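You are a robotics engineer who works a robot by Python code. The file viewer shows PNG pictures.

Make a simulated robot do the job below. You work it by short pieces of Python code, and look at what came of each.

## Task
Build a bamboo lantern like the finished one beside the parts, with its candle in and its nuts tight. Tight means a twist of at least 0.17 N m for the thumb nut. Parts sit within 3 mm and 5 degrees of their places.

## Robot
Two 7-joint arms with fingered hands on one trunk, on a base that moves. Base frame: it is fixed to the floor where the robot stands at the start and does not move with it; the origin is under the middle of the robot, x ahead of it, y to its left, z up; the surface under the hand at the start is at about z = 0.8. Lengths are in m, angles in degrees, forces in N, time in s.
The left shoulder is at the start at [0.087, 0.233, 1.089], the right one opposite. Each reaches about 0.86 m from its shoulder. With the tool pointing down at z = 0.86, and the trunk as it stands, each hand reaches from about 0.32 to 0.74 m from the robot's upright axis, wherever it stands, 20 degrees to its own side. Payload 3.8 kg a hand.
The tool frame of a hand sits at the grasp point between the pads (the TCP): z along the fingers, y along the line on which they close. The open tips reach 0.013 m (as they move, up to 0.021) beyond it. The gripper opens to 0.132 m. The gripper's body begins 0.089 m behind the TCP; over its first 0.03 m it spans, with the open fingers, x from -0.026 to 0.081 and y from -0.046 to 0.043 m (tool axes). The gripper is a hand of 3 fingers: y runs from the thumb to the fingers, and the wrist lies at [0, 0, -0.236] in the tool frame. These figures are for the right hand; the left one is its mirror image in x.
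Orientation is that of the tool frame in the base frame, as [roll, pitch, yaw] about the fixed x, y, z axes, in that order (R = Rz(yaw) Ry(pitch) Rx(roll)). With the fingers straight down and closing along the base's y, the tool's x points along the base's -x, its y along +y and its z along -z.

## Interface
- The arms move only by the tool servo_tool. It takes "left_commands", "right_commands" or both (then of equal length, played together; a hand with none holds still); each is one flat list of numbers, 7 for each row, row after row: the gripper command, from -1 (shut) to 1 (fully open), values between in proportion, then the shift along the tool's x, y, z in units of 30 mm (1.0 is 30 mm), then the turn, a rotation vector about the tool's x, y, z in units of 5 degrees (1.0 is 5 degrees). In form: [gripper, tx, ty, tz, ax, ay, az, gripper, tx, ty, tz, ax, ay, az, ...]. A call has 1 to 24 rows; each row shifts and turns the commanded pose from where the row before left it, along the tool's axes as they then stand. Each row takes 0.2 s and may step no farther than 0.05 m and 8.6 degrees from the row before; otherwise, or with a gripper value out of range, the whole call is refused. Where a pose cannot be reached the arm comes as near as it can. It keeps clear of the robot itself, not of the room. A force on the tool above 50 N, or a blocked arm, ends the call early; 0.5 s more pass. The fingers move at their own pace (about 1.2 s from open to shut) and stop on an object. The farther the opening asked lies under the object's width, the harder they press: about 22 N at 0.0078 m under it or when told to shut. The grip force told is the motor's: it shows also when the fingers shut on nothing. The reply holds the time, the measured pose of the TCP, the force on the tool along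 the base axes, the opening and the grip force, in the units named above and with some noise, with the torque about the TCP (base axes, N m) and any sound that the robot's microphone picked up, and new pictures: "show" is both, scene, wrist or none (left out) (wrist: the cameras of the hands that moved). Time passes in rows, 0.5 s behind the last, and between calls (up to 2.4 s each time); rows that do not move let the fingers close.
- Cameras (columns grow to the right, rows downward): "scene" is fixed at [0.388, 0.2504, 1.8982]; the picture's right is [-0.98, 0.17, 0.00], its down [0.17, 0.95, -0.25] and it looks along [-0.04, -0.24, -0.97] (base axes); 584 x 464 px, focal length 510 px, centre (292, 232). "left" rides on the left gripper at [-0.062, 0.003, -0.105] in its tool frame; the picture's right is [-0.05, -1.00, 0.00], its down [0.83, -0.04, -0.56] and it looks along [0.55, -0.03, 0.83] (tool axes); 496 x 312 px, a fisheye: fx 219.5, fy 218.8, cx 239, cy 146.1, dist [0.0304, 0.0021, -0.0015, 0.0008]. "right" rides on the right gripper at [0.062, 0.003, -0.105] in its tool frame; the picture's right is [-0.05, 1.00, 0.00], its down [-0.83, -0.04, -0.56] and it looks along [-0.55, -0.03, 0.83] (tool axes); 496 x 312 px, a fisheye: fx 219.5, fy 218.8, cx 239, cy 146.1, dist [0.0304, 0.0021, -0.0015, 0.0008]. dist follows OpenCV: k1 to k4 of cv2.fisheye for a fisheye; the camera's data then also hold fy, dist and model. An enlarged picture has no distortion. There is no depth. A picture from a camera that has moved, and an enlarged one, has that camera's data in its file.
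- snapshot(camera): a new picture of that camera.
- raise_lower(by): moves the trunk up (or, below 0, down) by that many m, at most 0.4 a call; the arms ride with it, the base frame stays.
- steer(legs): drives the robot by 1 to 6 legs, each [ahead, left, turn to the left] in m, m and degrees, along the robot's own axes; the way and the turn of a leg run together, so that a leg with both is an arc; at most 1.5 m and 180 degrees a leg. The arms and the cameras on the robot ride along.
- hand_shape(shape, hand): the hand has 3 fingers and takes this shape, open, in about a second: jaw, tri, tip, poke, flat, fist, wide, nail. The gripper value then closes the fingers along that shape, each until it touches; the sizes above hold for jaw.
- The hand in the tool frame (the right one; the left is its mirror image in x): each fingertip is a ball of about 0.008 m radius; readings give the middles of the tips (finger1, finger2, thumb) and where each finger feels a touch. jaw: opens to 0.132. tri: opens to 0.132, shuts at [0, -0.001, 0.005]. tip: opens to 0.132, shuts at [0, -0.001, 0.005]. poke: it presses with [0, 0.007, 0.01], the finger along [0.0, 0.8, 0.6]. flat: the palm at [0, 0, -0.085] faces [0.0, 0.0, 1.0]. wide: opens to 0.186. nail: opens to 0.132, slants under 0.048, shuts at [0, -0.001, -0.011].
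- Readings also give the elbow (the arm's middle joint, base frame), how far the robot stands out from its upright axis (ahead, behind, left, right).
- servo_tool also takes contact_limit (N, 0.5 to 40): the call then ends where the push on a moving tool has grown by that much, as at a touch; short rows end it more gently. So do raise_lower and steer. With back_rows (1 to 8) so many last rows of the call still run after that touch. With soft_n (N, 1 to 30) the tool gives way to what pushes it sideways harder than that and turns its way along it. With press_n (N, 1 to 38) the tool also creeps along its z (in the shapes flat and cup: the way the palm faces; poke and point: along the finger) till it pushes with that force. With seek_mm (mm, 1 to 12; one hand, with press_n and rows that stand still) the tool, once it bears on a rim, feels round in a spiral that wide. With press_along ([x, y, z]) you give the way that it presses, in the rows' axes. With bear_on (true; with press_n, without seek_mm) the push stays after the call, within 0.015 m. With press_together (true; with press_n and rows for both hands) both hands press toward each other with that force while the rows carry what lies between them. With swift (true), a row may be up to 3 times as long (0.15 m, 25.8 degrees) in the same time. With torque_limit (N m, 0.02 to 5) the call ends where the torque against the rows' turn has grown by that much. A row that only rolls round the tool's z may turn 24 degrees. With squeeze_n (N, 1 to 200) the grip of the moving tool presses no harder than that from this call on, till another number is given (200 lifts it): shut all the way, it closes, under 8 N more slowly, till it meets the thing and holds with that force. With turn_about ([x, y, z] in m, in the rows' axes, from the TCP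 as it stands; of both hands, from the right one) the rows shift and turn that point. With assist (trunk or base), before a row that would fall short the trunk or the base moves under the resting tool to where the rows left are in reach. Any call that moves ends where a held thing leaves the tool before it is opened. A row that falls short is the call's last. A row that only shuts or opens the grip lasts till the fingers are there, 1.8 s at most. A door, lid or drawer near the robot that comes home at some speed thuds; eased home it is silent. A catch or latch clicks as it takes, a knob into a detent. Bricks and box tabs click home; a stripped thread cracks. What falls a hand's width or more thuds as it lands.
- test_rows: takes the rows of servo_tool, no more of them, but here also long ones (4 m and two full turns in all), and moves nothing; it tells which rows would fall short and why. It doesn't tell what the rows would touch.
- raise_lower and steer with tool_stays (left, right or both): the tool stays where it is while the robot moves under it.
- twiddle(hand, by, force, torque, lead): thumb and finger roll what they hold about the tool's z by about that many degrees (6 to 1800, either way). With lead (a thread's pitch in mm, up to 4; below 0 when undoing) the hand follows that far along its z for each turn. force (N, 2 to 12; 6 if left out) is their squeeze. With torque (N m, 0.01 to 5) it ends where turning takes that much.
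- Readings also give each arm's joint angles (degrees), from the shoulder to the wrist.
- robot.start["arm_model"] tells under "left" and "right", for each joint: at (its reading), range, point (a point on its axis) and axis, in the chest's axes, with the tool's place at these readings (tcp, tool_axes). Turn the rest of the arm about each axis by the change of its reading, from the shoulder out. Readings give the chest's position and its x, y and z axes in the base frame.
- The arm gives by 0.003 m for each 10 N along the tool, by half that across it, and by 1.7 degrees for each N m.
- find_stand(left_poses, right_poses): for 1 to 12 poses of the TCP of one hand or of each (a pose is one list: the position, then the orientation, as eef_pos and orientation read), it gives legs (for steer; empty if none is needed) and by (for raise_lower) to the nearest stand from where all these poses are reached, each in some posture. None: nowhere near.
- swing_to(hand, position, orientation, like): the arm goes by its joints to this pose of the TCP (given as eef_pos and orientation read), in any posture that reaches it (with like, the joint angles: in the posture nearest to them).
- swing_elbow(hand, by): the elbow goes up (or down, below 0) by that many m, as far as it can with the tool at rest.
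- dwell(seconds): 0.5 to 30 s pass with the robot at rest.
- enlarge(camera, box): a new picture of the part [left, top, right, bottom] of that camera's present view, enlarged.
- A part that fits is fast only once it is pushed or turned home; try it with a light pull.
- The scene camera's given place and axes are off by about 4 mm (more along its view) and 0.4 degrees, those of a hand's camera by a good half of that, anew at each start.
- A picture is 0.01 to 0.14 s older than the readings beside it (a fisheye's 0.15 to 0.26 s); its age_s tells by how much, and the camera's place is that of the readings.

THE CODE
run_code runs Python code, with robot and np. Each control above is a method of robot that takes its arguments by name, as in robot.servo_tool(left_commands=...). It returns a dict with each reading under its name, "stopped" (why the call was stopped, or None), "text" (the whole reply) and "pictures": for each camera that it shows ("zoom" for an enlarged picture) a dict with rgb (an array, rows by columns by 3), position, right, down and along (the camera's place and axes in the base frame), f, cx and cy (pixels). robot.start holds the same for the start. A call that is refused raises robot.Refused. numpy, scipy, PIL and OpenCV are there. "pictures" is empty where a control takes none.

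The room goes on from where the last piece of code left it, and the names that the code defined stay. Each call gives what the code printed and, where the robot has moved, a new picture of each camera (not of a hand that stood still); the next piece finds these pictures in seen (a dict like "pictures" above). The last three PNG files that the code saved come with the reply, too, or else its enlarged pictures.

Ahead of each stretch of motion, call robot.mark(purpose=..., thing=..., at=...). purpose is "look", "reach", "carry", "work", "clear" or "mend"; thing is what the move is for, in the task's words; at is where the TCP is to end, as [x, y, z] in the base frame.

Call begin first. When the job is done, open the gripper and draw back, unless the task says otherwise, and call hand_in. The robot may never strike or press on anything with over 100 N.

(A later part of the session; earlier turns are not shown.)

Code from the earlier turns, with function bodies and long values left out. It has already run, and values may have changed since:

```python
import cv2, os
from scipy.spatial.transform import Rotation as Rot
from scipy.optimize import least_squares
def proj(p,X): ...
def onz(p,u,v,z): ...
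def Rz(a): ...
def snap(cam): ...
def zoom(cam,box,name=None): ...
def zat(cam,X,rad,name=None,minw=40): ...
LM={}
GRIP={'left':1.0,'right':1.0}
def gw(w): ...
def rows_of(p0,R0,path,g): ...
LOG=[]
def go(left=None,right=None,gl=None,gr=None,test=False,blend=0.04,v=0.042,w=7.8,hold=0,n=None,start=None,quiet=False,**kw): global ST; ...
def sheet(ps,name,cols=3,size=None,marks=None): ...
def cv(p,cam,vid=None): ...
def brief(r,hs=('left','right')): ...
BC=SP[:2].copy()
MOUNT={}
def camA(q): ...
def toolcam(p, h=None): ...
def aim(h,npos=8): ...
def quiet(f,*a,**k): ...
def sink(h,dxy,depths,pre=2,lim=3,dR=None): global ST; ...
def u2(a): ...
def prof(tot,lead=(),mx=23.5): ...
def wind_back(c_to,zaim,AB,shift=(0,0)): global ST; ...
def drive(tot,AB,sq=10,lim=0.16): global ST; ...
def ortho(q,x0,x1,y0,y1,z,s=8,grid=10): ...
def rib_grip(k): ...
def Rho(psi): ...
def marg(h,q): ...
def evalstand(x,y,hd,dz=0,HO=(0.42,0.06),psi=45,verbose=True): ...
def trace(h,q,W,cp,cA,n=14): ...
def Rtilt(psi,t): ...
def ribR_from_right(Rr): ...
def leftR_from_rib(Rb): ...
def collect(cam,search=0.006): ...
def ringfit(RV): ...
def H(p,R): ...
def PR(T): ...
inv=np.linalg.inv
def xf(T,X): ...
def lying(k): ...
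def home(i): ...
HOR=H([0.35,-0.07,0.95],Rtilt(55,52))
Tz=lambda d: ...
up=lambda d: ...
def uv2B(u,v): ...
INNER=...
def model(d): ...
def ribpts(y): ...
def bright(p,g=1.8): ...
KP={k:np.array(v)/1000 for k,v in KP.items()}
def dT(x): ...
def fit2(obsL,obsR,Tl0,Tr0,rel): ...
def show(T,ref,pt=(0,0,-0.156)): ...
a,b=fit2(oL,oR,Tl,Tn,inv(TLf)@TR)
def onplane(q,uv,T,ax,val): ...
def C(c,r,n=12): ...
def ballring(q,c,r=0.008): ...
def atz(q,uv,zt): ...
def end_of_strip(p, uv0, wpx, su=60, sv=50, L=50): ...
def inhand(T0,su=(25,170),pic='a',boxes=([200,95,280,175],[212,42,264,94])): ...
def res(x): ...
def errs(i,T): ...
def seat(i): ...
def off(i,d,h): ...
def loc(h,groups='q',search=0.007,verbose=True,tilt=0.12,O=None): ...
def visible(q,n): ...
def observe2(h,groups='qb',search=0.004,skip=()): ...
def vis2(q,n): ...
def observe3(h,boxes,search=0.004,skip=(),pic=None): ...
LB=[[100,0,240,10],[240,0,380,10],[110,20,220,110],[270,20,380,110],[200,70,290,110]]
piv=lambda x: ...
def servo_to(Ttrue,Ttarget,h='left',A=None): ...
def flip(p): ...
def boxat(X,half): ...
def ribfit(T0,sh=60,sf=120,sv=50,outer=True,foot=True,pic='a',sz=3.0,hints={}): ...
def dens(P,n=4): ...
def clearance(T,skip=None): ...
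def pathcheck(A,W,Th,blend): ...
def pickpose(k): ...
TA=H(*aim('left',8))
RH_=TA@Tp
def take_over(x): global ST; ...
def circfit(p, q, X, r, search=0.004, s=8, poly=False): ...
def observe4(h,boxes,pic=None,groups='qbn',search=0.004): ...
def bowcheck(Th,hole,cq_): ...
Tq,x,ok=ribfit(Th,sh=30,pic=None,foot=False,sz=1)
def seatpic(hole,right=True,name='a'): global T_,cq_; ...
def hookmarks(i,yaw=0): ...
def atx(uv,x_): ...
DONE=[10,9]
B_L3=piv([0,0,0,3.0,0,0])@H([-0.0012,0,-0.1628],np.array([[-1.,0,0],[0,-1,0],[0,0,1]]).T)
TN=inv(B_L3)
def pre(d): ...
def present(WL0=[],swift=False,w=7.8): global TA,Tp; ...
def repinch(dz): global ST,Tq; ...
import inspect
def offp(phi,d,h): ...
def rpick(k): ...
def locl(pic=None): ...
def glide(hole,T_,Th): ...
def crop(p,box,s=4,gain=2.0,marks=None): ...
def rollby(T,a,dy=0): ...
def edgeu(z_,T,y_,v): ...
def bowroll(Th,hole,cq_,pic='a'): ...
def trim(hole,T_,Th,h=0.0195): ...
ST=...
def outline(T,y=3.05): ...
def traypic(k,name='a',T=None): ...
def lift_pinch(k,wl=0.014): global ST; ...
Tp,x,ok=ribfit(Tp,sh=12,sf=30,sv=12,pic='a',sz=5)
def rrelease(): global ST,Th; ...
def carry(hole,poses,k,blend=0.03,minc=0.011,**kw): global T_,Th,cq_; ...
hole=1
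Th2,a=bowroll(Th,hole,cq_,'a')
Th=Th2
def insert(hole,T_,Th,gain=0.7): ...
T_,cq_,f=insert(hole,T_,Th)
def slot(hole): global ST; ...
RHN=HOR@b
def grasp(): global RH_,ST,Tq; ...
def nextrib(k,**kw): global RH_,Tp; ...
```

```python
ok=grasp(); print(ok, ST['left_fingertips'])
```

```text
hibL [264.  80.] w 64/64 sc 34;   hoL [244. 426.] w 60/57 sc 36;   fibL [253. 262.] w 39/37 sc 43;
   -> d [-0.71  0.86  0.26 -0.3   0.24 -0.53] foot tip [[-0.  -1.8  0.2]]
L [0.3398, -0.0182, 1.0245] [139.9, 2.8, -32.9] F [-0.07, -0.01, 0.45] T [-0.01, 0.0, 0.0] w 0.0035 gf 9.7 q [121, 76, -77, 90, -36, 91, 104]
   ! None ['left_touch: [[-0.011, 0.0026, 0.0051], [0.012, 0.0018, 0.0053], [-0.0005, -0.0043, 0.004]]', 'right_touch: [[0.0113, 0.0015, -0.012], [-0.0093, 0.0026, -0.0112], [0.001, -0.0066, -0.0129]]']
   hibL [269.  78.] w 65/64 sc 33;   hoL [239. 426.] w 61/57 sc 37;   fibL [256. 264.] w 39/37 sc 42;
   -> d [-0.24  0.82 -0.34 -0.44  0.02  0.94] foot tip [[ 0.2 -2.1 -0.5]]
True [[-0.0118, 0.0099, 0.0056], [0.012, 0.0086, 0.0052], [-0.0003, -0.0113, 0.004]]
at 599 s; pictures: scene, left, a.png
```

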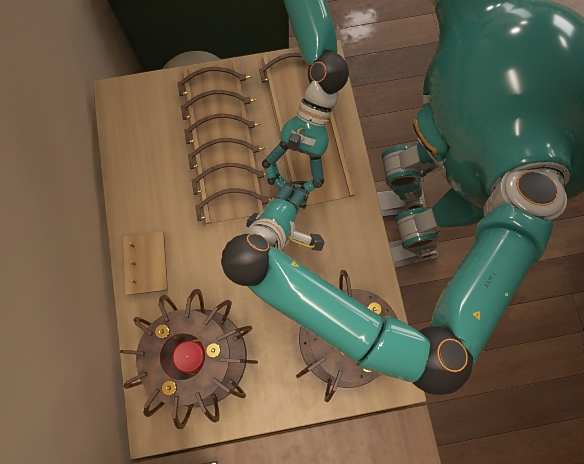

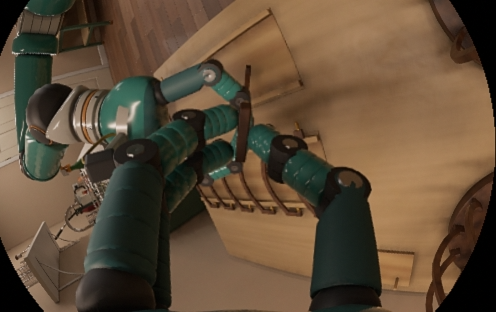

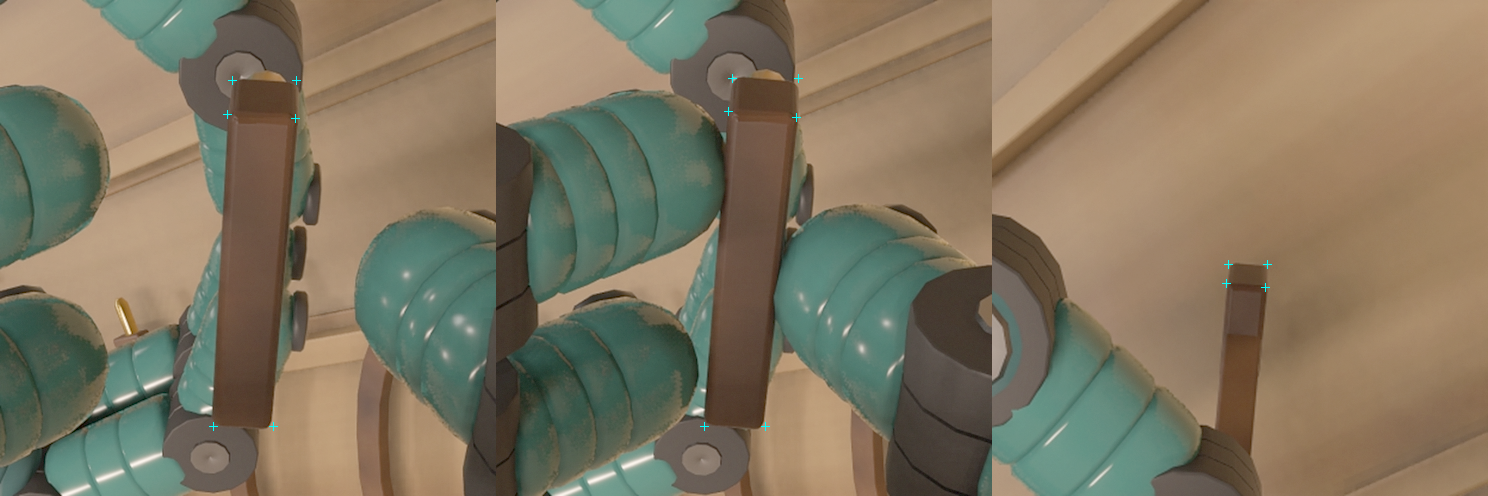

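```python
hole=0
if rrelease(): carry(0,[offp(-45,0.085,0.03),offp(-25,0.044,0.027),off(0,0.032,0.026)],11)
```

```text
L [0.3398, -0.0182, 1.0243] [139.9, 2.8, -32.9] F [0.0, -0.4, 0.4] T [-0.04, 0.03, -0.03] w 0.0028 gf 9.6 q [121, 76, -77, 90, -36, 91, 104]
   ! None ['left_touch: [[-0.0116, 0.003, 0.0045], [0.0115, 0.0021, 0.0048], [0.0001, -0.0039, 0.0046]]']
   hibL [248.  78.] w 66/64 sc 37;   hoL [233. 426.] w 55/57 sc 41;   fibL [282. 250.] w 41/37 sc 42;
   -> d [-0.19 -0.45 -0.65 -2.48  0.95 -1.67] foot tip [[-2.7 -6.9 -1.2]]
  clear mm {'ring': 25, 'base': 22, 'core': 32, 'model': 23, 'table': 12, 'ribs': 45}
15 rows: ['every row is in reach']
L [0.3958, 0.2193, 1.0112] [174.5, -0.8, -4.7] F [0.15, 0.35, -0.16] T [-0.02, -0.02, 0.04] w 0.0028 gf 10.6 q [124, 92, -81, 88, -69, 98, 111]
R [0.2751, -0.4502, 0.8048] [-179.9, -0.1, 1.9] F [0.54, -0.13, -0.3] T [-0.02, -0.02, 0.02] w 0.0246 gf 0.0 q [117, 91, -103, 129, -89, 67, -32]
   ! None ['left_touch: [[-0.0122, 0.0027, 0.0049], [0.011, 0.0017, 0.0048], [-0.0004, -0.0037, 0.0033]]']
   err left [ 0.6 -1.4  0.7] [-0.05  0.28  0.02] rows 15
   err right [-0.   0.9 -0.4] [ 0.1 -0.1  0. ] rows 15
   hibL [248.  80.] w 67/64 sc 39;   hoL [236. 426.] w 58/57 sc 32;   fibL [271. 252.] w 41/37 sc 44;
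   -> d [-0.46 -0.33 -0.26 -1.83  0.8  -2.08] foot tip [[-2.  -5.1 -0.6]]
True
Traceback (most recent call last):
  File "code277", line 18, in carry
    T_,cq_,n=locl(); errs(hole,T_@Th); return ok
             ~~~~^^
  File "code264", line 5, in locl
    O=observe4('left',LB,pic=pic); return loc('left',O=[o for o in O if o[2][0]!='n'])
                                          ~~~^^^^^^^^^^^^^^^^^^^^^^^^^^^^^^^^^^^^^^^^^
  File "code226", line 15, in loc
    s=least_squares(res,np.zeros(6),loss='soft_l1',f_scale=2,x_scale='jac'); e=s.x
  File "code226", line 14, in res
    return np.r_[np.concatenate(r),e/np.r_[[0.005]*3,np.radians([tilt,tilt,0.5])]]
                 ~~~~~~~~~~~~~~^^^
ValueError: need at least one array to concatenate
at 604 s; pictures: scene, right, left, a.png
```

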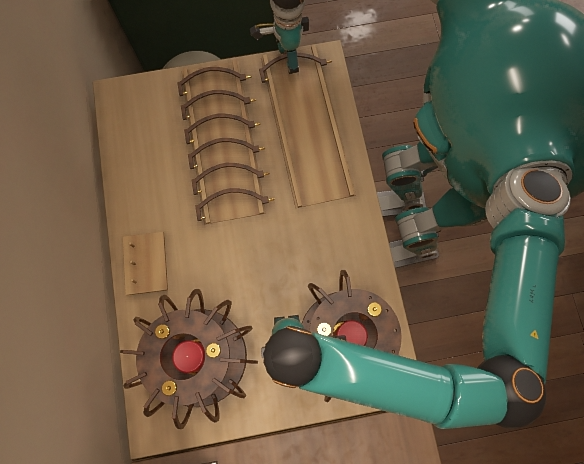

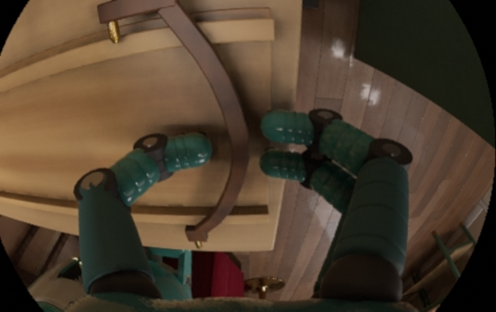

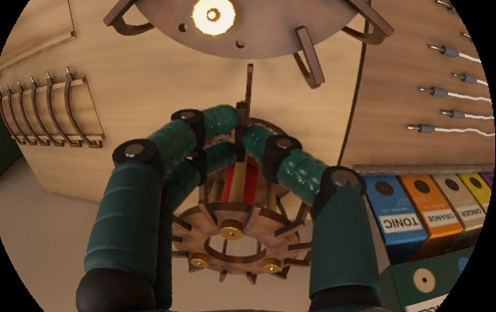

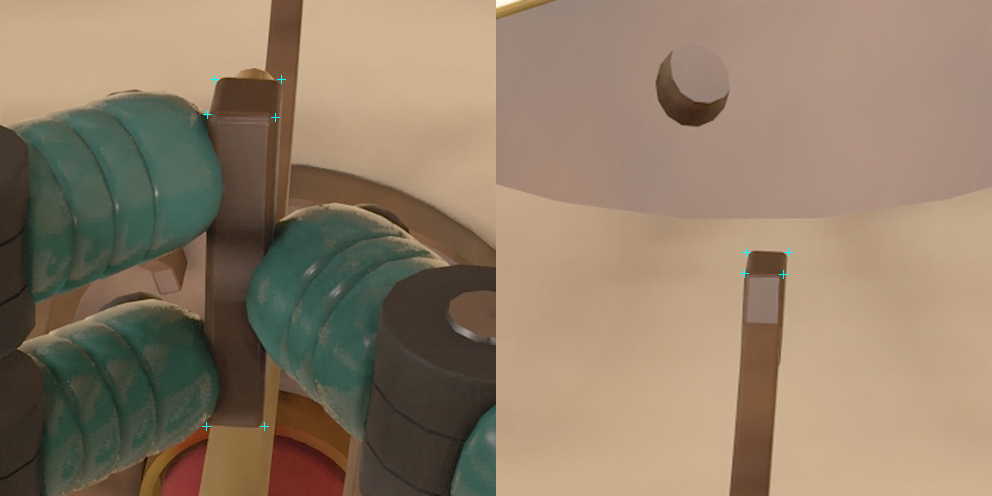

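```python
def edgepts(p,q,c,r,search,n=144,thr=0.035):
    # image points on a level circle's edge (centre c, radius r), by the strongest radial gradient
    im=cv2.GaussianBlur(np.log(np.asarray(p['rgb']).astype(np.float32)+12),(0,0),1.0); Hh,Ww=im.shape[:2]; out=[]
    rs=np.arange(-search,search+1e-9,0.0001)
    for a_ in np.linspace(0,2*np.pi,n,endpoint=False):
        X=[np.stack([c[0]+(r+rs)*np.cos(a_+da),c[1]+(r+rs)*np.sin(a_+da),np.full(len(rs),c[2])],1) for da in (-0.008,0,0.008)]
        if ((X[1]-q['position'])@q['along']).min()<0.03: continue
        uv=[proj(q,x_).astype(np.float32) for x_ in X]
        if min(u.min() for u in uv)<3 or max(u[:,0].max() for u in uv)>Ww-3 or max(u[:,1].max() for u in uv)>Hh-3: continue
        pr=np.mean([cv2.remap(im,u[None,:,0]-0.5,u[None,:,1]-0.5,cv2.INTER_LINEAR)[0] for u in uv],0)
        g=np.linalg.norm(pr[2:]-pr[:-2],axis=1)/2; i=int(g.argmax())
        if g[i]<thr or i==0 or i==len(g)-1: continue
        out.append(uv[1][i+1])
    return np.array(out).reshape(-1,2)
RO=0.0815
def locl2(pic='b',search=0.007,nuts=True,verbose=True):
    ps=[zoom('left',bx) for bx in LB]; p0=snap('left')
    skip={'q%d'%((i+1)%12) for i in DONE}
    def camq(p,e):
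        q=cv(p,'left'); Q=Rot.from_rotvec(e[3:]).as_matrix(); q['position']=q['position']+e[:3]
        for k in ('right','down','along'): q[k]=Q@q[k]
        return q
    e=np.zeros(6)
    for it,(sr,se) in enumerate(((search,search),(0.002,0.0015))):
        O={}; E=[]
        for j,p in enumerate(ps):
            q=camq(p,e)
            for n in LM:
                if n[0] not in ('qn' if nuts else 'q') or n in skip: continue
                f=circfit(p,q,LM[n],0.0117 if n[0]=='n' else 0.00295,sr,poly=n[0]=='n')
                if f is not None and f[2]>(0.6 if it else 0.7) and f[1]>0.7 and (n not in O or ps[O[n][0]]['f']<p['f']): O[n]=(j,f[0],f[1],f[2])
            if j in (2,3) or j<2:
                uv=edgepts(p,q,np.r_[BC,0.9746],RO,se)
                if len(uv): E.append((j,uv))
        def res(e,parts=False):
            qs=[camq(p,e) for p in ps]; r=[]; re=[]
            for n,(j,uv,_,_) in O.items(): r.append((onz(qs[j],uv,LM[n][2]).ravel()-LM[n])[:2]*1000/(0.1 if n[0]=='q' else NUTS))
            for j,uv in E:
                X=np.array([onz(qs[j],u,0.9746).ravel() for u in uv]); re.append((np.hypot(*(X[:,:2]-BC).T)-RO)*1000/0.3)
            if parts: return r,np.concatenate(re)*0.3
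            return np.concatenate(r+re+[e/np.r_[[0.005]*3,np.radians([0.12,0.12,1.5])]])
        e=least_squares(res,e,loss='cauchy',f_scale=2 if it else 6,x_scale=np.r_[[1e-3]*3,[3e-3]*3]).x
    r,re=res(e,True); good=np.abs(re)<0.5
    if verbose: print('  loc2',{n:(x*(0.1 if n[0]=='q' else NUTS)).round(2).tolist() for n,x in zip(O,r)},'edge %d/%d mean %.2f sd %.2f'%(good.sum(),len(re),re[good].mean(),re[good].std()),'corr',(e*np.r_[[1000]*3,[57.3]*3]).round(2))
    if pic: sheet([bright(p) for p in ps],pic,marks=[np.vstack([np.zeros((0,2))]+[o[1] for o in O.values() if o[0]==j]+[uv for jj,uv in E if jj==j]) for j in range(len(ps))])
    q=camq(p0,e); R=camA(q)@MOUNT['left'][1].T; P=q['position']-R@MOUNT['left'][0]; locl2.O=O
    return H(P,R),(lambda p:camq(p,e)),len(O)
NUTS=0.5
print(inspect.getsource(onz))
T_,cq_,n=locl2(); errs(hole,T_@Th)
```

```text
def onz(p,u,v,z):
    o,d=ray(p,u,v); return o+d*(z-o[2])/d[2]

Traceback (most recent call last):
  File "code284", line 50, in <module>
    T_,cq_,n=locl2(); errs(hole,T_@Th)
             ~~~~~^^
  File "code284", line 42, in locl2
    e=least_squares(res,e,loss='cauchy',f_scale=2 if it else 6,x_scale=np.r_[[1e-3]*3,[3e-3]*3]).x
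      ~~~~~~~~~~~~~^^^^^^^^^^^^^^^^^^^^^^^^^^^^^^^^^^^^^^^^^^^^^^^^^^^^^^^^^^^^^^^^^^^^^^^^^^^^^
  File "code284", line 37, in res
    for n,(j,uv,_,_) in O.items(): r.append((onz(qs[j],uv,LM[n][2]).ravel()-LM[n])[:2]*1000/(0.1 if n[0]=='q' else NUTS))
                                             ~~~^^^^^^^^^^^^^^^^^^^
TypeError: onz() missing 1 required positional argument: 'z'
at 604 s; pictures: 4248_zoom.png, 4249_zoom.png, 4250_zoom.png
```

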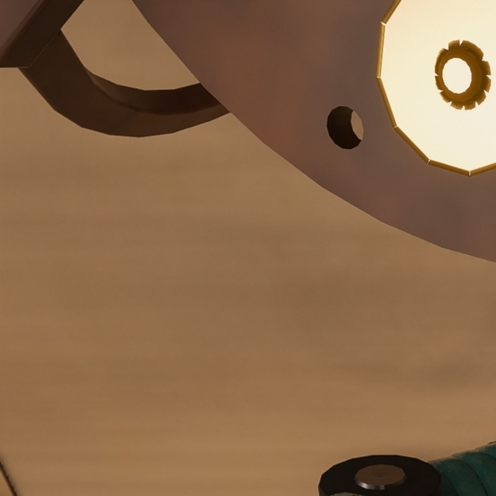

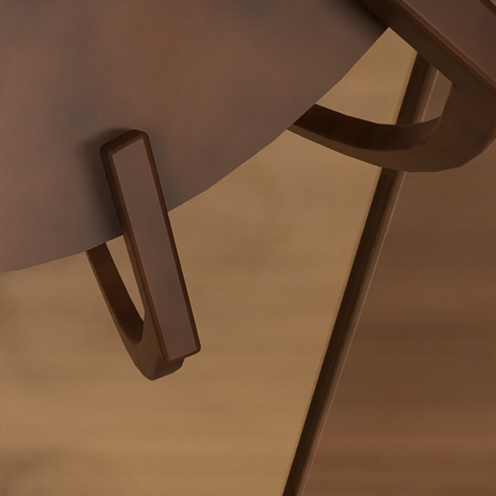

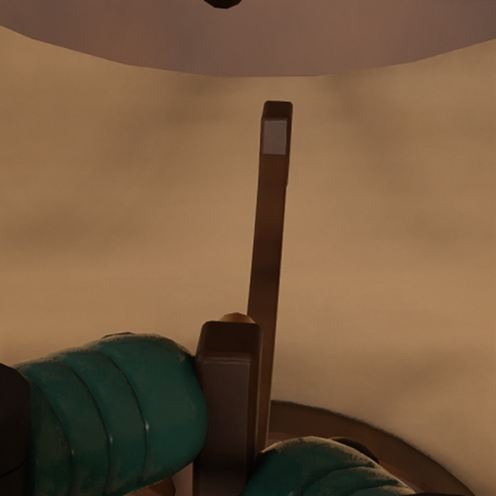

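```python
def onzs(q,uv,z):
    uv=np.asarray(uv,float).reshape(-1,2); d=q['along']+np.outer((uv[:,0]-q['cx'])/q['f'],q['right'])+np.outer((uv[:,1]-q['cy'])/q['f'],q['down'])
    return q['position']+d*((z-q['position'][2])/d[:,2])[:,None]
def locl2(pic='b',search=0.007,nuts=True,verbose=True):
    p0=snap('left'); skip={'q%d'%((i+1)%12) for i in DONE}
    ps=[zoom('left',bx) for bx in LB[:4]]+[zoom('left',[190,10,295,115])]
    def camq(p,e):
        q=cv(p,'left'); Q=Rot.from_rotvec(e[3:]).as_matrix(); q['position']=q['position']+e[:3]
        for k in ('right','down','along'): q[k]=Q@q[k]
        return q
    e=np.zeros(6)
    for it,(sr,se) in enumerate(((search,search),(0.002,0.0015))):
        O={}; E=[]
        for j,p in enumerate(ps):
            q=camq(p,e)
            for n in LM:
                if n[0] not in ('qn' if nuts else 'q') or n in skip: continue
                f=circfit(p,q,LM[n],0.0117 if n[0]=='n' else 0.00295,sr,poly=n[0]=='n')
                if f is not None and f[2]>0.6 and f[1]>0.7 and (n not in O or ps[O[n][0]]['f']<p['f']): O[n]=(j,f[0],f[1],f[2])
            uv=edgepts(p,q,np.r_[BC,0.9746],RO,se)
            if len(uv): E.append((j,uv))
        def res(e,parts=False):
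            qs=[camq(p,e) for p in ps]; r=[]; re=[]
            for n,(j,uv,_,_) in O.items(): r.append((onzs(qs[j],uv,LM[n][2])[0]-LM[n])[:2]*1000/(0.1 if n[0]=='q' else NUTS))
            for j,uv in E:
                X=onzs(qs[j],uv,0.9746); re.append((np.hypot(*(X[:,:2]-BC).T)-RO)*1000/0.4)
            if parts: return r,np.concatenate(re)*0.4
            return np.concatenate(r+re+[e/np.r_[[0.005]*3,np.radians([0.12,0.12,1.5])]])
        for ls,fs in ((('soft_l1',2),('cauchy',3)) if it==0 else (('cauchy',2),)):
            e=least_squares(res,e,loss=ls,f_scale=fs,x_scale=np.r_[[1e-3]*3,[3e-3]*3]).x
    r,re=res(e,True); good=np.abs(re)<0.5
    if verbose: print('  loc2',{n:(x*(0.1 if n[0]=='q' else NUTS)).round(2).tolist() for n,x in zip(O,r)},'edge %d/%d mean %.2f sd %.2f'%(good.sum(),len(re),re[good].mean(),re[good].std()),'corr',(e*np.r_[[1000]*3,[57.3]*3]).round(2))
    if pic: sheet([bright(p) for p in ps],pic,marks=[np.vstack([np.zeros((0,2))]+[o[1] for o in O.values() if o[0]==j]+[uv for jj,uv in E if jj==j]) for j in range(len(ps))])
    q=camq(p0,e); R=camA(q)@MOUNT['left'][1].T; P=q['position']-R@MOUNT['left'][0]; locl2.O=O
    return H(P,R),(lambda p:camq(p,e)),len(O)
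p=zoom('left',LB[2]); q=cv(p,'left'); print(onzs(q,[[100,200]],0.97),onz(q,100,200,0.97))
T_,cq_,n=locl2(); errs(hole,T_@Th)
```

```text
[[0.3453 0.1338 0.97  ]] [0.3453 0.1338 0.97  ]
  loc2 {'q0': [-0.04, 0.14], 'n2': [0.03, 0.07], 'q1': [-0.13, -0.06]} edge 99/100 mean 0.02 sd 0.06 corr [ 0.19  3.39 -1.88 -0.    0.    1.12]
  foot tip - hole (inward,tang,down) [-33.01   2.38  -9.46]  hook tip - hole [-32.79   4.13 -14.16]
at 604 s; pictures: b.png
```

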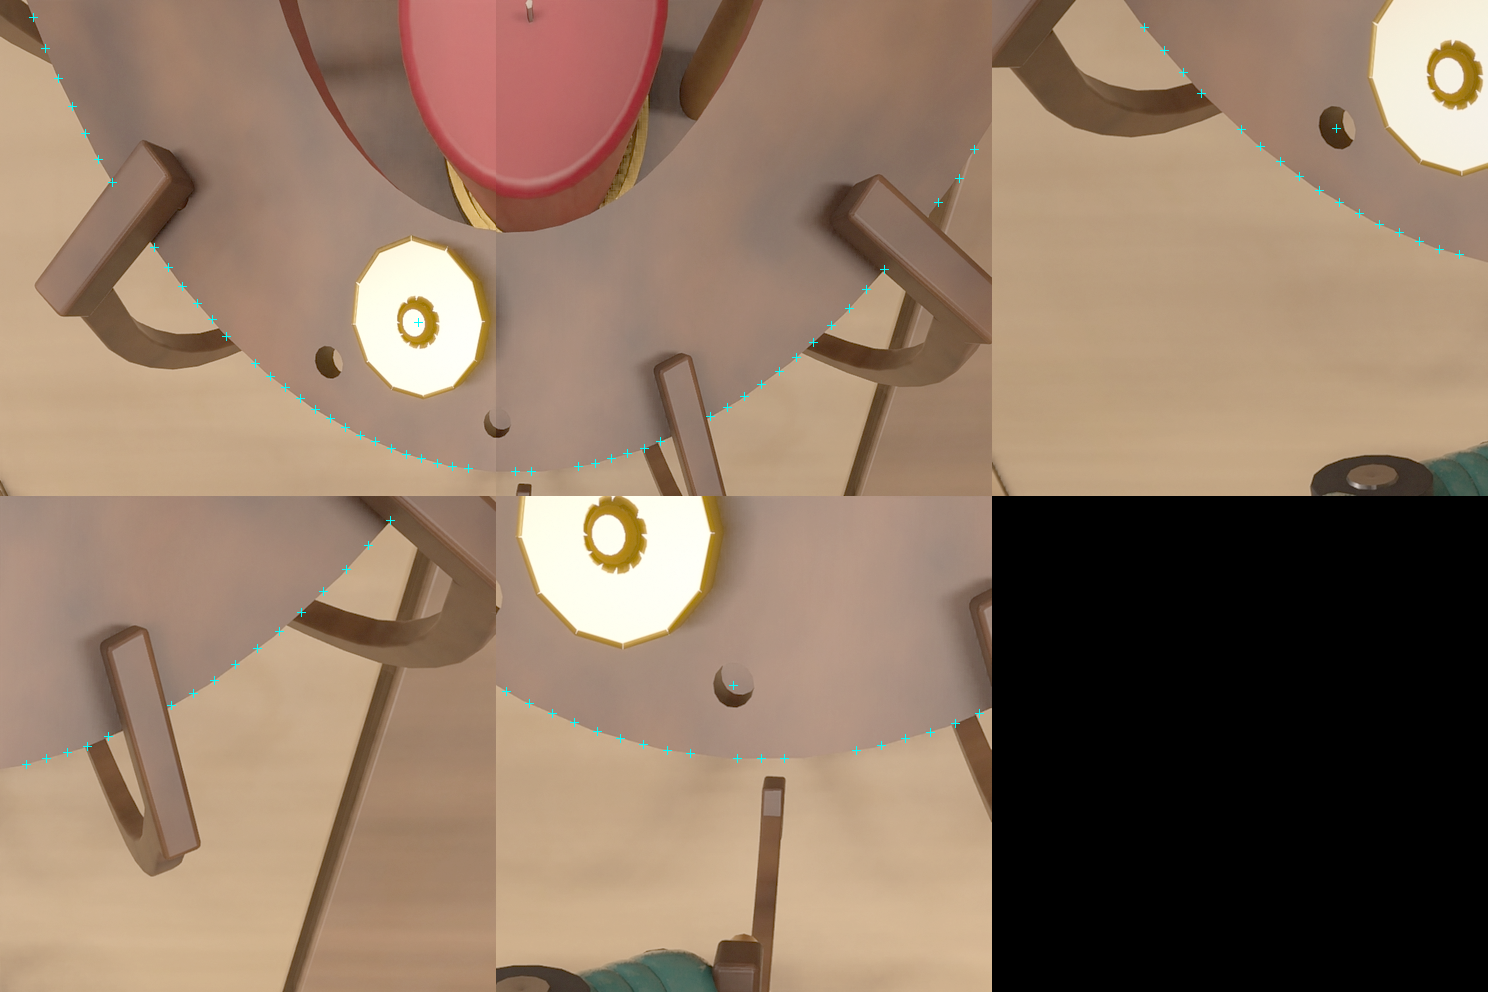

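```python
def shiftLM(dx,dy,a):
    global BC
    for n in LM: LM[n]=np.r_[BC+[dx,dy]+(Rz(a)@np.r_[LM[n][:2]-BC,0])[:2],LM[n][2]]
    BC=BC+np.array([dx,dy])
shiftLM(0,-0.002,-1.0)
locl=lambda pic=None: locl2(pic=pic,search=0.005)
T_,cq_,n=locl(); errs(hole,T_@Th)
Th=rollby(Th,0.2)
glide(hole,T_,Th)
T_,cq_,n=locl(); errs(hole,T_@Th); Th2,a=bowroll(Th,hole,cq_,'a'); errs(hole,T_@Th2)
```

```text
loc2 {'q0': [-0.04, 0.16], 'n2': [0.04, 0.08], 'q1': [-0.13, -0.06]} edge 96/100 mean 0.01 sd 0.06 corr [ 0.33  0.46 -1.96 -0.    0.    0.1 ]
  foot tip - hole (inward,tang,down) [-33.02   2.38  -9.37]  hook tip - hole [-32.8    4.12 -14.07]
L [0.3612, 0.2184, 1.0062] [175.7, -0.8, -6.2] F [-0.12, 0.18, 0.33] T [0.03, 0.05, 0.01] w 0.0028 gf 9.7 q [123, 97, -80, 96, -69, 98, 113]
   ! None ['left_touch: [[-0.0123, 0.0026, 0.0055], [0.01, 0.0021, 0.0056], [0.0004, -0.004, 0.0046]]']
   err left [-0.9  0.2 -0.6] [ 0.17  0.11 -0.02] rows 8
  loc2 {'q4': [0.04, -0.42], 'q0': [-0.03, 0.11], 'q1': [-0.17, 0.0], 'n2': [-0.23, -0.02]} edge 94/94 mean 0.04 sd 0.09 corr [ 0.22 -0.81 -1.11  0.07 -0.03  0.1 ]
  foot tip - hole (inward,tang,down) [-0.48  1.88 -5.96]  hook tip - hole [ -0.77   1.03 -10.71]
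  bow edge 246 223 side 3.05 grad 0.180 lens 231 279 roll 4.88 foot tang -14.55
  foot tip - hole (inward,tang,down) [ -0.52 -12.67  -6.49]  hook tip - hole [ -0.77  -0.17 -10.75]
at 606 s; pictures: scene, left, a.png
```

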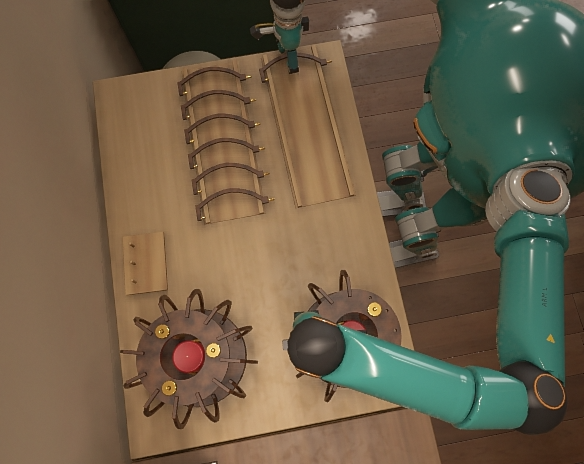

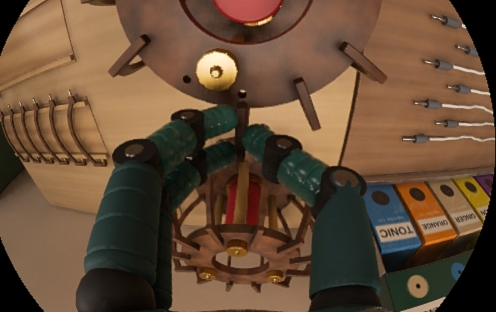

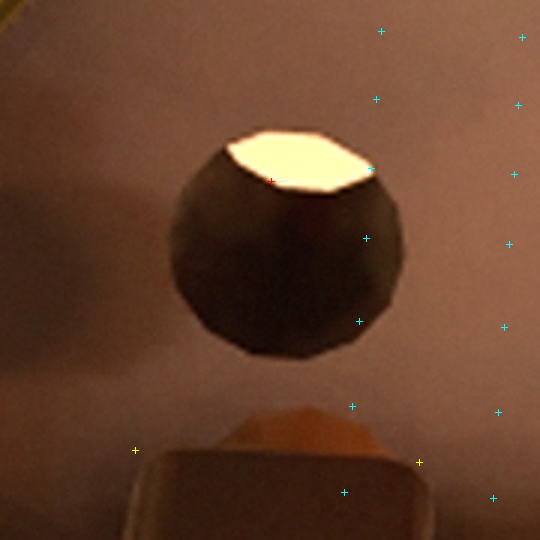

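```python
def bowroll(Th,hole,cq_,pic='a'):
    qh=LM['q%d'%((hole+1)%12)]; z_=zat('left',qh,0.004,minw=24); q=cq_(z_)
    m=np.ones(z_['rgb'].shape[:2],np.uint8)
    for dz in (0,-0.0105):
        m1=np.zeros_like(m); cv2.fillPoly(m1,[proj(q,C(qh+[0,0,dz],0.00255)).round().astype(np.int32)],1); m&=m1
    g=cv2.GaussianBlur(np.log(np.asarray(z_['rgb']).astype(np.float32).sum(2)+30),(0,0),1.0); gx=cv2.Sobel(g,cv2.CV_32F,1,0)/8; gy=cv2.Sobel(g,cv2.CV_32F,0,1)/8
    gx=gx*m*(np.abs(gy)<0.35*np.abs(gx))
    vs,us=np.nonzero(m)
    if len(vs)<20: print('  no lens'); return Th,None
    v=int(np.median(vs)); pr=gx[v-2:v+3].mean(0); u=int(np.abs(pr).argmax()); y_=-3.05 if pr[u]<0 else 3.05
    a=least_squares(lambda a:[edgeu(z_,rollby(Th,a[0]),y_,v+0.5)-(u+0.5)],[0.0]).x[0]; ok=abs(pr[u])>0.1 and abs(a)<2
    T=rollby(Th,a); print('  bow edge',u,v,'side',y_,'grad %.3f'%pr[u],'lens',us.min(),us.max(),'pred %.0f'%edgeu(z_,Th,-3.05,v+0.5),'roll %.2f'%a,ok)
    if pic:
        pin=np.array([[a_,y,b_] for y in (-3.05,3.05) for a_,b_ in dens(np.array(INNER[:6]),3)])/1000; u0=int(us.mean())
        crop(z_,(u0-70,v-40,u0+70,v+120),s=3,marks=[((0,255,255),proj(toolcam(z_),xf(Th,pin))),((255,0,0),[(u+0.5,v+0.5)]),((255,255,0),proj(toolcam(z_),xf(Th,[KP['hibL'],KP['hibR']])))]).save(pic+'.png')
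    return (T,a) if ok else (Th,None)
def trim(hole,T_,Th,h=0.0195,gain=0.7):
    A=H(*aim('left',8)); Tt=off(hole,0,h)@inv(Th); B=servo_to(T_,Tt,A=A)[1]
    B=H(A[:3,3]+gain*(B[:3,3]-A[:3,3]),B[:3,:3])
    go(left=[PR(B)],start={'left':PR(A)},n=2,hold=2,quiet=True); brief(ST,['left'])
trim(hole,T_,Th)
T_,cq_,n=locl(); errs(hole,T_@Th); Th2,a=bowroll(Th,hole,cq_,'a'); errs(hole,T_@Th2)
```

```text
L [0.3625, 0.2179, 1.0053] [175.2, -1.4, -6.1] F [0.3, 0.57, 0.13] T [-0.04, -0.01, -0.01] w 0.0028 gf 10.0 q [123, 98, -80, 97, -68, 97, 113]
   ! None ['left_touch: [[-0.012, 0.0034, 0.0051], [0.0113, 0.0015, 0.0049], [0.0001, -0.0034, 0.0046]]']
  loc2 {'q4': [0.05, -0.44], 'q0': [-0.01, 0.14], 'q1': [-0.22, -0.01], 'n2': [0.06, 0.07]} edge 91/92 mean 0.04 sd 0.08 corr [ 1.14  0.63 -0.72  0.08 -0.07  0.04]
  foot tip - hole (inward,tang,down) [-0.58 -0.03 -4.5 ]  hook tip - hole [ 0.32  0.58 -9.15]
  bow edge 230 206 side 3.05 grad 0.001 lens 219 252 pred 252 roll 4.28 False
  foot tip - hole (inward,tang,down) [-0.58 -0.03 -4.5 ]  hook tip - hole [ 0.32  0.58 -9.15]
at 607 s; pictures: scene, a.png
```

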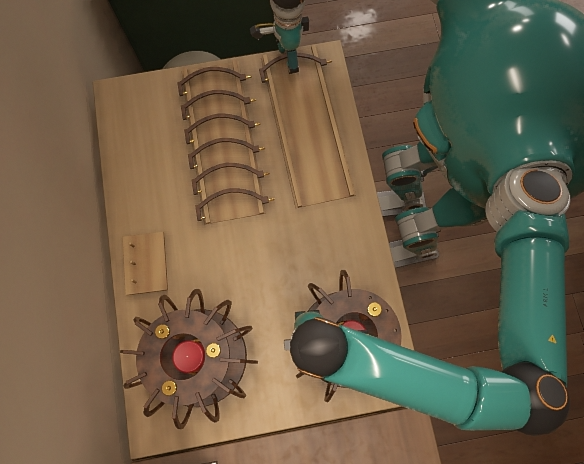

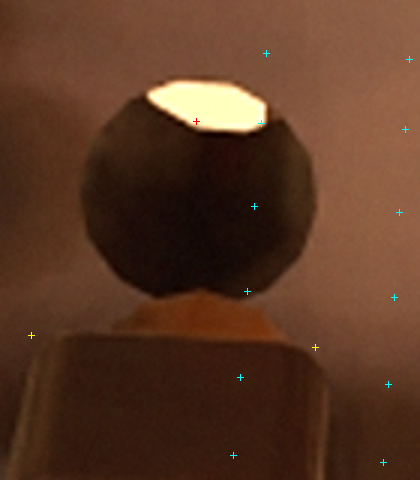

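```python
def seatpic(hole,right=False,name='a'):
    global T_,cq_
    T_,cq_,n=locl2(pic=None,search=0.004,verbose=False)
    Mh=xf(seat(hole),[KP[n] for n in ('hibL','hibR','hitL','hitR','hoL','hoR')]); uv=proj(cq_(snap('left')),Mh).mean(0)
    zl3=zoom('left',[uv[0]-42,uv[1]-42,uv[0]+42,uv[1]+42]); sheet([bright(zl3,2)],name,marks=[proj(cq_(zl3),Mh)])
T_,cq_,f=insert(hole,T_,Th)
if f[2]>0.009 and not ST['stopped']: slot(hole)
else: seatpic(hole)
```

```text
nail gap 16.9 to seat 19.6
  aim [0.3617 0.2177 1.0055]
L [0.3614, 0.2188, 0.9883] [175.2, -1.2, -6.1] F [0.2, 0.8, 0.4] T [-0.01, 0.01, 0.03] w 0.0036 gf 9.8 q [121, 98, -80, 98, -69, 95, 113]
   ! None ['left_touch: [[-0.0121, 0.0025, 0.0046], [0.0117, 0.0016, 0.0043], [0.0002, -0.0046, 0.0042]]']
   [[-0.0118, 0.0099, 0.0056], [0.0113, 0.0088, 0.0047], [0.0003, -0.0113, 0.004]]
  loc2 {'q0': [-0.02, 0.02], 'n2': [0.23, -0.13]} edge 51/52 mean 0.01 sd 0.12 corr [-0.67 -2.07 -1.04  0.    0.   -0.03]
  foot tip - hole (inward,tang,down) [-0.75 -1.64 10.73]  hook tip - hole [ 0.14 -1.06  6.09]
L [0.3614, 0.2188, 0.9883] [175.2, -1.2, -6.1] F [0.21, -0.23, 0.35] T [0.03, 0.03, -0.03] w 0.006 gf 0.1 q [121, 98, -80, 98, -69, 95, 113]
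   ! None ['left_touch: [[-0.0142, 0.0065, 0.0049], -, [0.0002, -0.0046, 0.0052]]']
[[-0.0127, 0.0105, 0.0047], [0.0126, 0.0087, 0.0049], [0.0, -0.0125, 0.0034]]
at 610 s; pictures: scene, left, a.png
```

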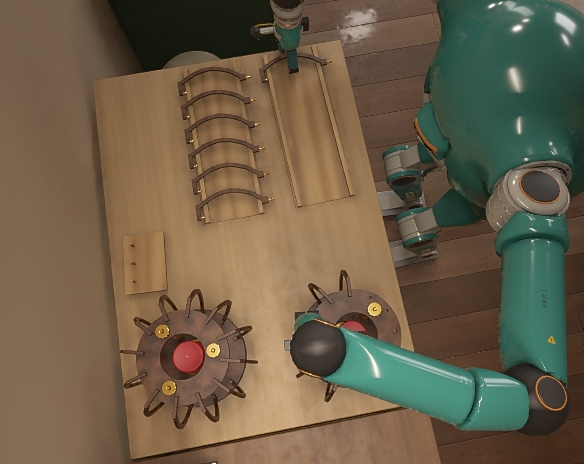

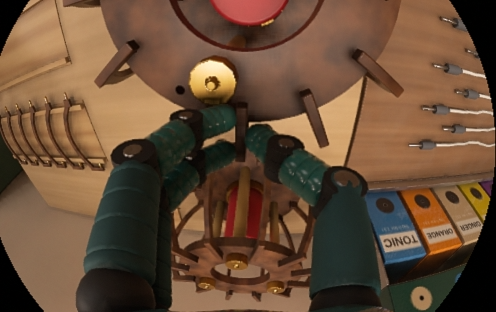

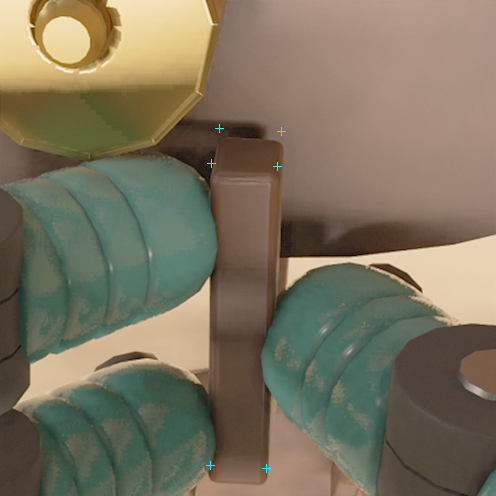

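```python
robot.mark(purpose='carry',thing='rib',at=[0.3614,0.2188,0.9863])
sink('left',home(hole)[:2,:2]@[-0.2,0.4],[1.0,2.0],pre=0,lim=2.5); print(ST['left_fingertips'])
seatpic(hole); errs(hole,T_@Th)
```

```text
aim [0.3616 0.2176 0.9889]
L [0.3622, 0.2171, 0.9877] [175.2, -1.3, -6.1] F [1.1, 0.4, 1.9] T [-0.02, 0.04, 0.03] w 0.0072 gf 0.2 q [120, 98, -80, 98, -69, 94, 113]
[[-0.0127, 0.0105, 0.0047], [0.012, 0.0104, 0.0052], [0.0007, -0.0125, 0.0029]]
  foot tip - hole (inward,tang,down) [-0.78 -0.14 13.65]  hook tip - hole [-0.1   0.5   8.99]
at 611 s; pictures: scene, a.png
```

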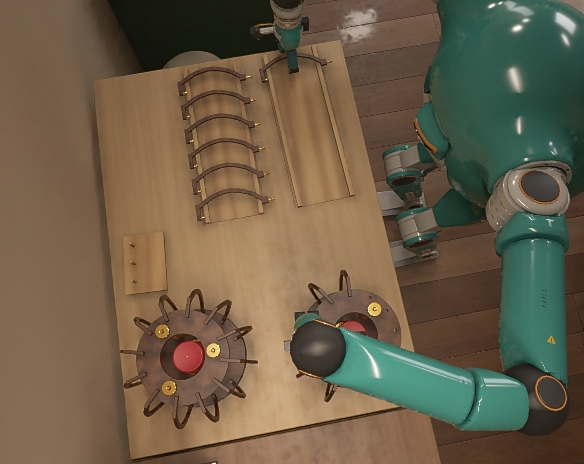

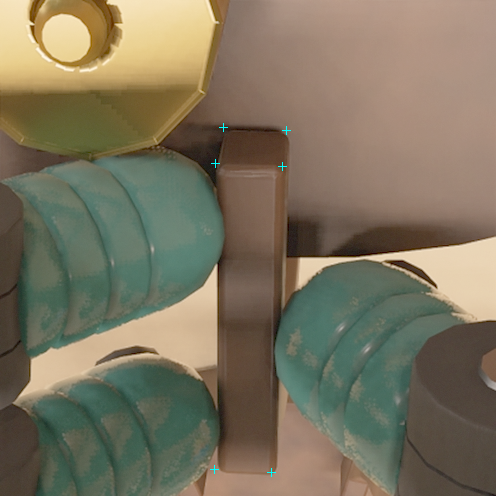

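```python
DONE.append(0)
def lift_pinch(k,wl=0.011):
    global ST
    A=aim('left',4); o=np.r_[A[0][:2]-BC,0]; o/=np.linalg.norm(o)
    robot.mark(purpose='reach',thing='rib',at=[float(c) for c in pickpose(k)[:3,3]])
    L=rows_of(*A,[(A[0]+[0,0,d]+o*min(d,0.001),A[1],0) for d in (0.0005,0.003,0.009,0.019,0.031,0.042,0.048)],gw(wl))
    for r_ in L[4:]: r_[0]=gw(0.024)
    R=[[gw(w),0,0,0,0,0,0] for w in (0.018,0.012,0.0,0,0,0,0)]
    ST=robot.servo_tool(left_commands=sum(L,[]),right_commands=sum(R,[]),squeeze_n=9); GRIP['left']=gw(0.024); GRIP['right']=-1; LOG.append(ST['text']); brief(ST); print(ST['right_fingertips'])
    lift_pinch.T,lift_pinch.cq,n=locl2(pic=None,verbose=False); i=DONE[-1]; M=hookmarks(i); z_=zoom('left',boxat_(proj(lift_pinch.cq(snap('left')),M).mean(0),36)); sheet([bright(z_,1.6)],'b',marks=[proj(lift_pinch.cq(z_),M)])
    return ST['right_finger_force']>3.5 and 0.002<ST['right_gripper_width']<0.008
def boxat_(uv,r): return [uv[0]-r,uv[1]-r,uv[0]+r,uv[1]+r]
print(nextrib(11))
```

```text
L [0.3616, 0.2182, 1.0363] [175.2, -1.3, -6.1] F [0.1, -0.5, -0.1] T [0.01, 0.0, 0.03] w 0.0252 gf 0.0 q [124, 96, -77, 94, -68, 102, 113]
R [0.2751, -0.4502, 0.8051] [-179.9, -0.2, 1.9] F [-0.8, 0.1, -0.1] T [0.03, -0.03, -0.01] w 0.0055 gf 9.8 q [117, 92, -103, 129, -89, 67, -32]
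   ! None ['right_touch: [[0.0099, 0.0035, -0.012], [-0.0105, 0.0034, -0.0113], [0.0003, -0.0044, -0.0133]]']
[[0.0118, 0.0094, -0.0108], [-0.0123, 0.0092, -0.0104], [-0.0001, -0.0117, -0.0138]]
L [0.3483, -0.0109, 1.0371] [139.4, 1.6, -33.7] F [0.24, -0.58, 0.15] T [0.0, -0.02, 0.0] w 0.0247 gf 0.0 q [119, 75, -74, 86, -36, 94, 102]
R [0.349, -0.068, 0.9503] [-179.9, -52.0, 54.9] F [0.16, -0.3, -0.07] T [0.01, 0.04, 0.02] w 0.0043 gf 9.4 q [123, 53, -87, 126, -131, 46, -22]
   ! None ['right_touch: [[0.0111, 0.0038, -0.0118], [-0.0101, 0.0029, -0.0115], [0.0001, -0.0058, -0.0119]]']
   err left [-0.  -0.9 -0.2] [ 0.07 -0.14  0.23] rows 15
   err right [-1.   2.   0.3] [ 0.04  0.05 -0.02] rows 15
   hibL [272. 134.] w 61/55 sc 30;   hoL [255. 442.] w 52/50 sc 37;   fibL [278. 234.] w 38/34 sc 44;
   -> d [-2.51  2.22 -4.27 -1.27  3.3  -1.09] foot tip [[-7.4 -5.7 -4.9]]
   hibL [252. 136.] w 61/57 sc 31;   hoL [237. 408.] w 54/51 sc 36;   fibL [238. 270.] w 37/35 sc 44;
   -> d [-10.35  -0.38  12.64  -0.02   2.7    0.04] foot tip [[ 1.6 -0.7 12.5]]
True
at 616 s; pictures: scene, right, left, b.png, a.png
```

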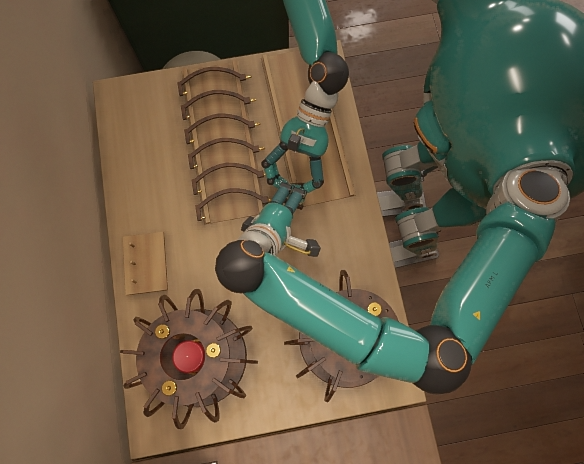

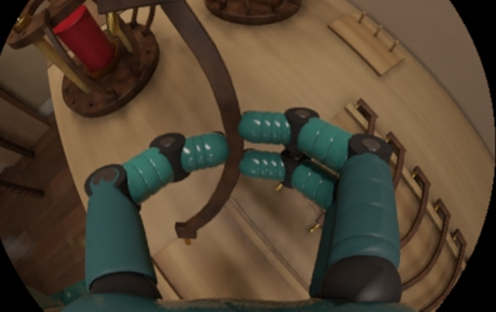

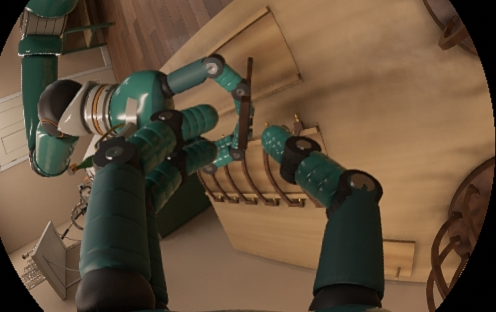

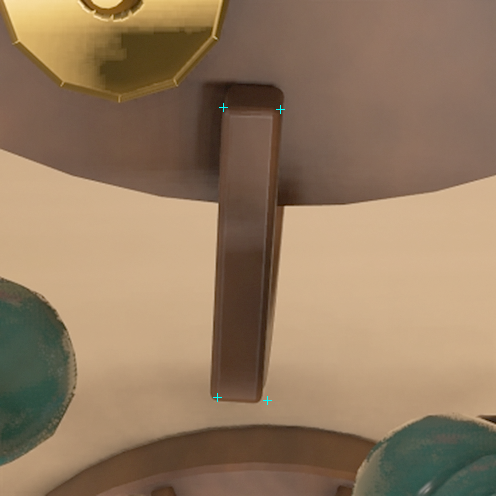

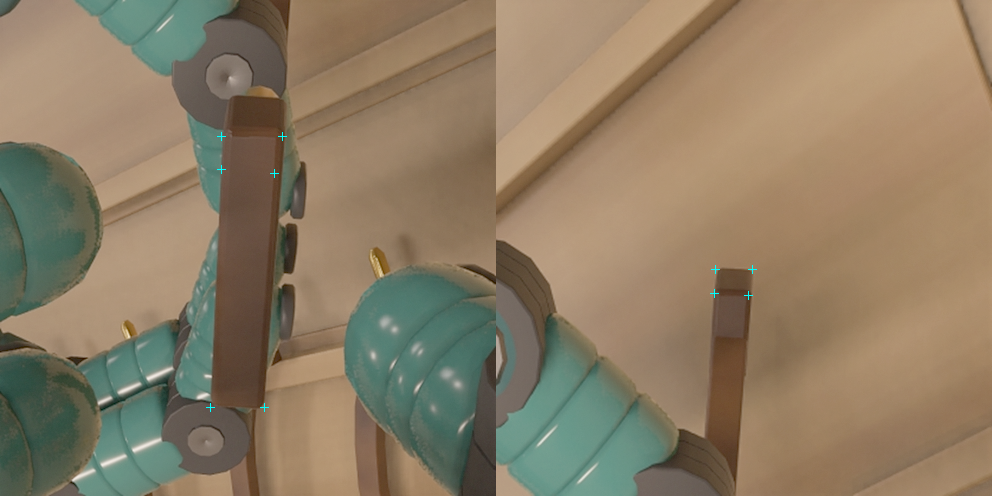

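```python
Tp,x,ok=ribfit(inv(TA)@RH_,sh=70,pic=None)
Tp,x,ok=ribfit(Tp,sh=14,sf=20,sv=12,pic='a',sz=5); print(ok)
def nextrib(k,**kw):
    global RH_,Tp
    RH_=RHN
    if not lift_pinch(k): print('PINCH?'); return False
    x,ok=present(**kw); Tp,x,ok=ribfit(Tp,sh=14,sf=20,sv=12,pic='a',sz=5); return ok
```

```text
hibL [272. 134.] w 61/55 sc 30;   hoL [255. 442.] w 52/50 sc 38;   fibL [278. 234.] w 38/34 sc 44;
   -> d [-2.51  2.22 -4.27 -1.27  3.3  -1.09] foot tip [[-7.4 -5.7 -4.9]]
   hibL [254.  96.] w 61/57 sc 30;   hoL [237. 408.] w 54/51 sc 36;   fibL [238. 270.] w 37/35 sc 44;
   -> d [ 0.13  0.02 -0.15  0.05 -0.04 -0.05] foot tip [[-0.   0.2 -0.1]]
True
at 616 s; pictures: a.png
```

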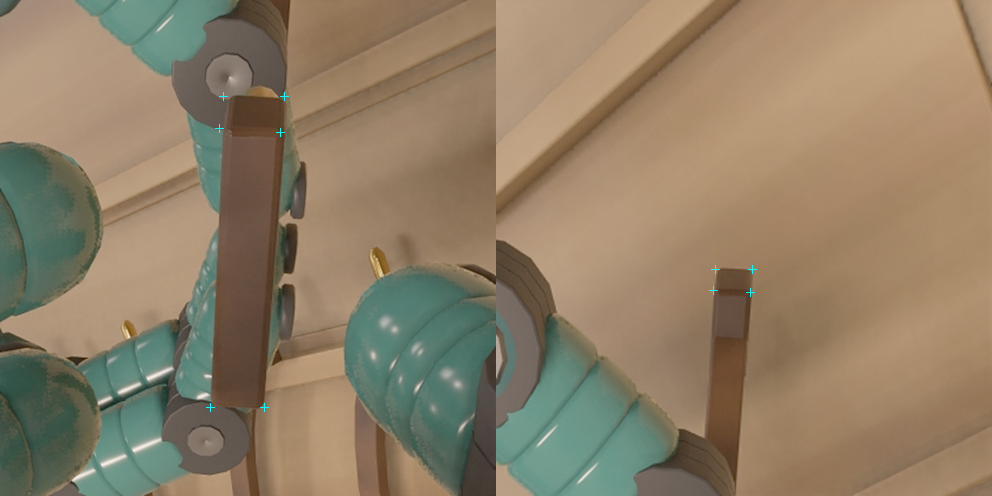

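```python
ok=grasp(); print(ok, ST['left_fingertips'])
```

```text
hibL [292. 100.] w 70/64 sc 32;   hoL [272. 444.] w 54/57 sc 26;   fibL [210. 264.] w 40/37 sc 44;
   -> d [-2.06  3.77 -0.84  3.37  0.64 -0.17] foot tip [[ 0.1  6.3 -0.8]]
CHECK
False [[-0.0122, 0.0196, 0.0056], [0.0122, 0.0195, 0.0053], [-0.0003, -0.0211, 0.004]]
at 618 s; pictures: scene, left, a.png
```

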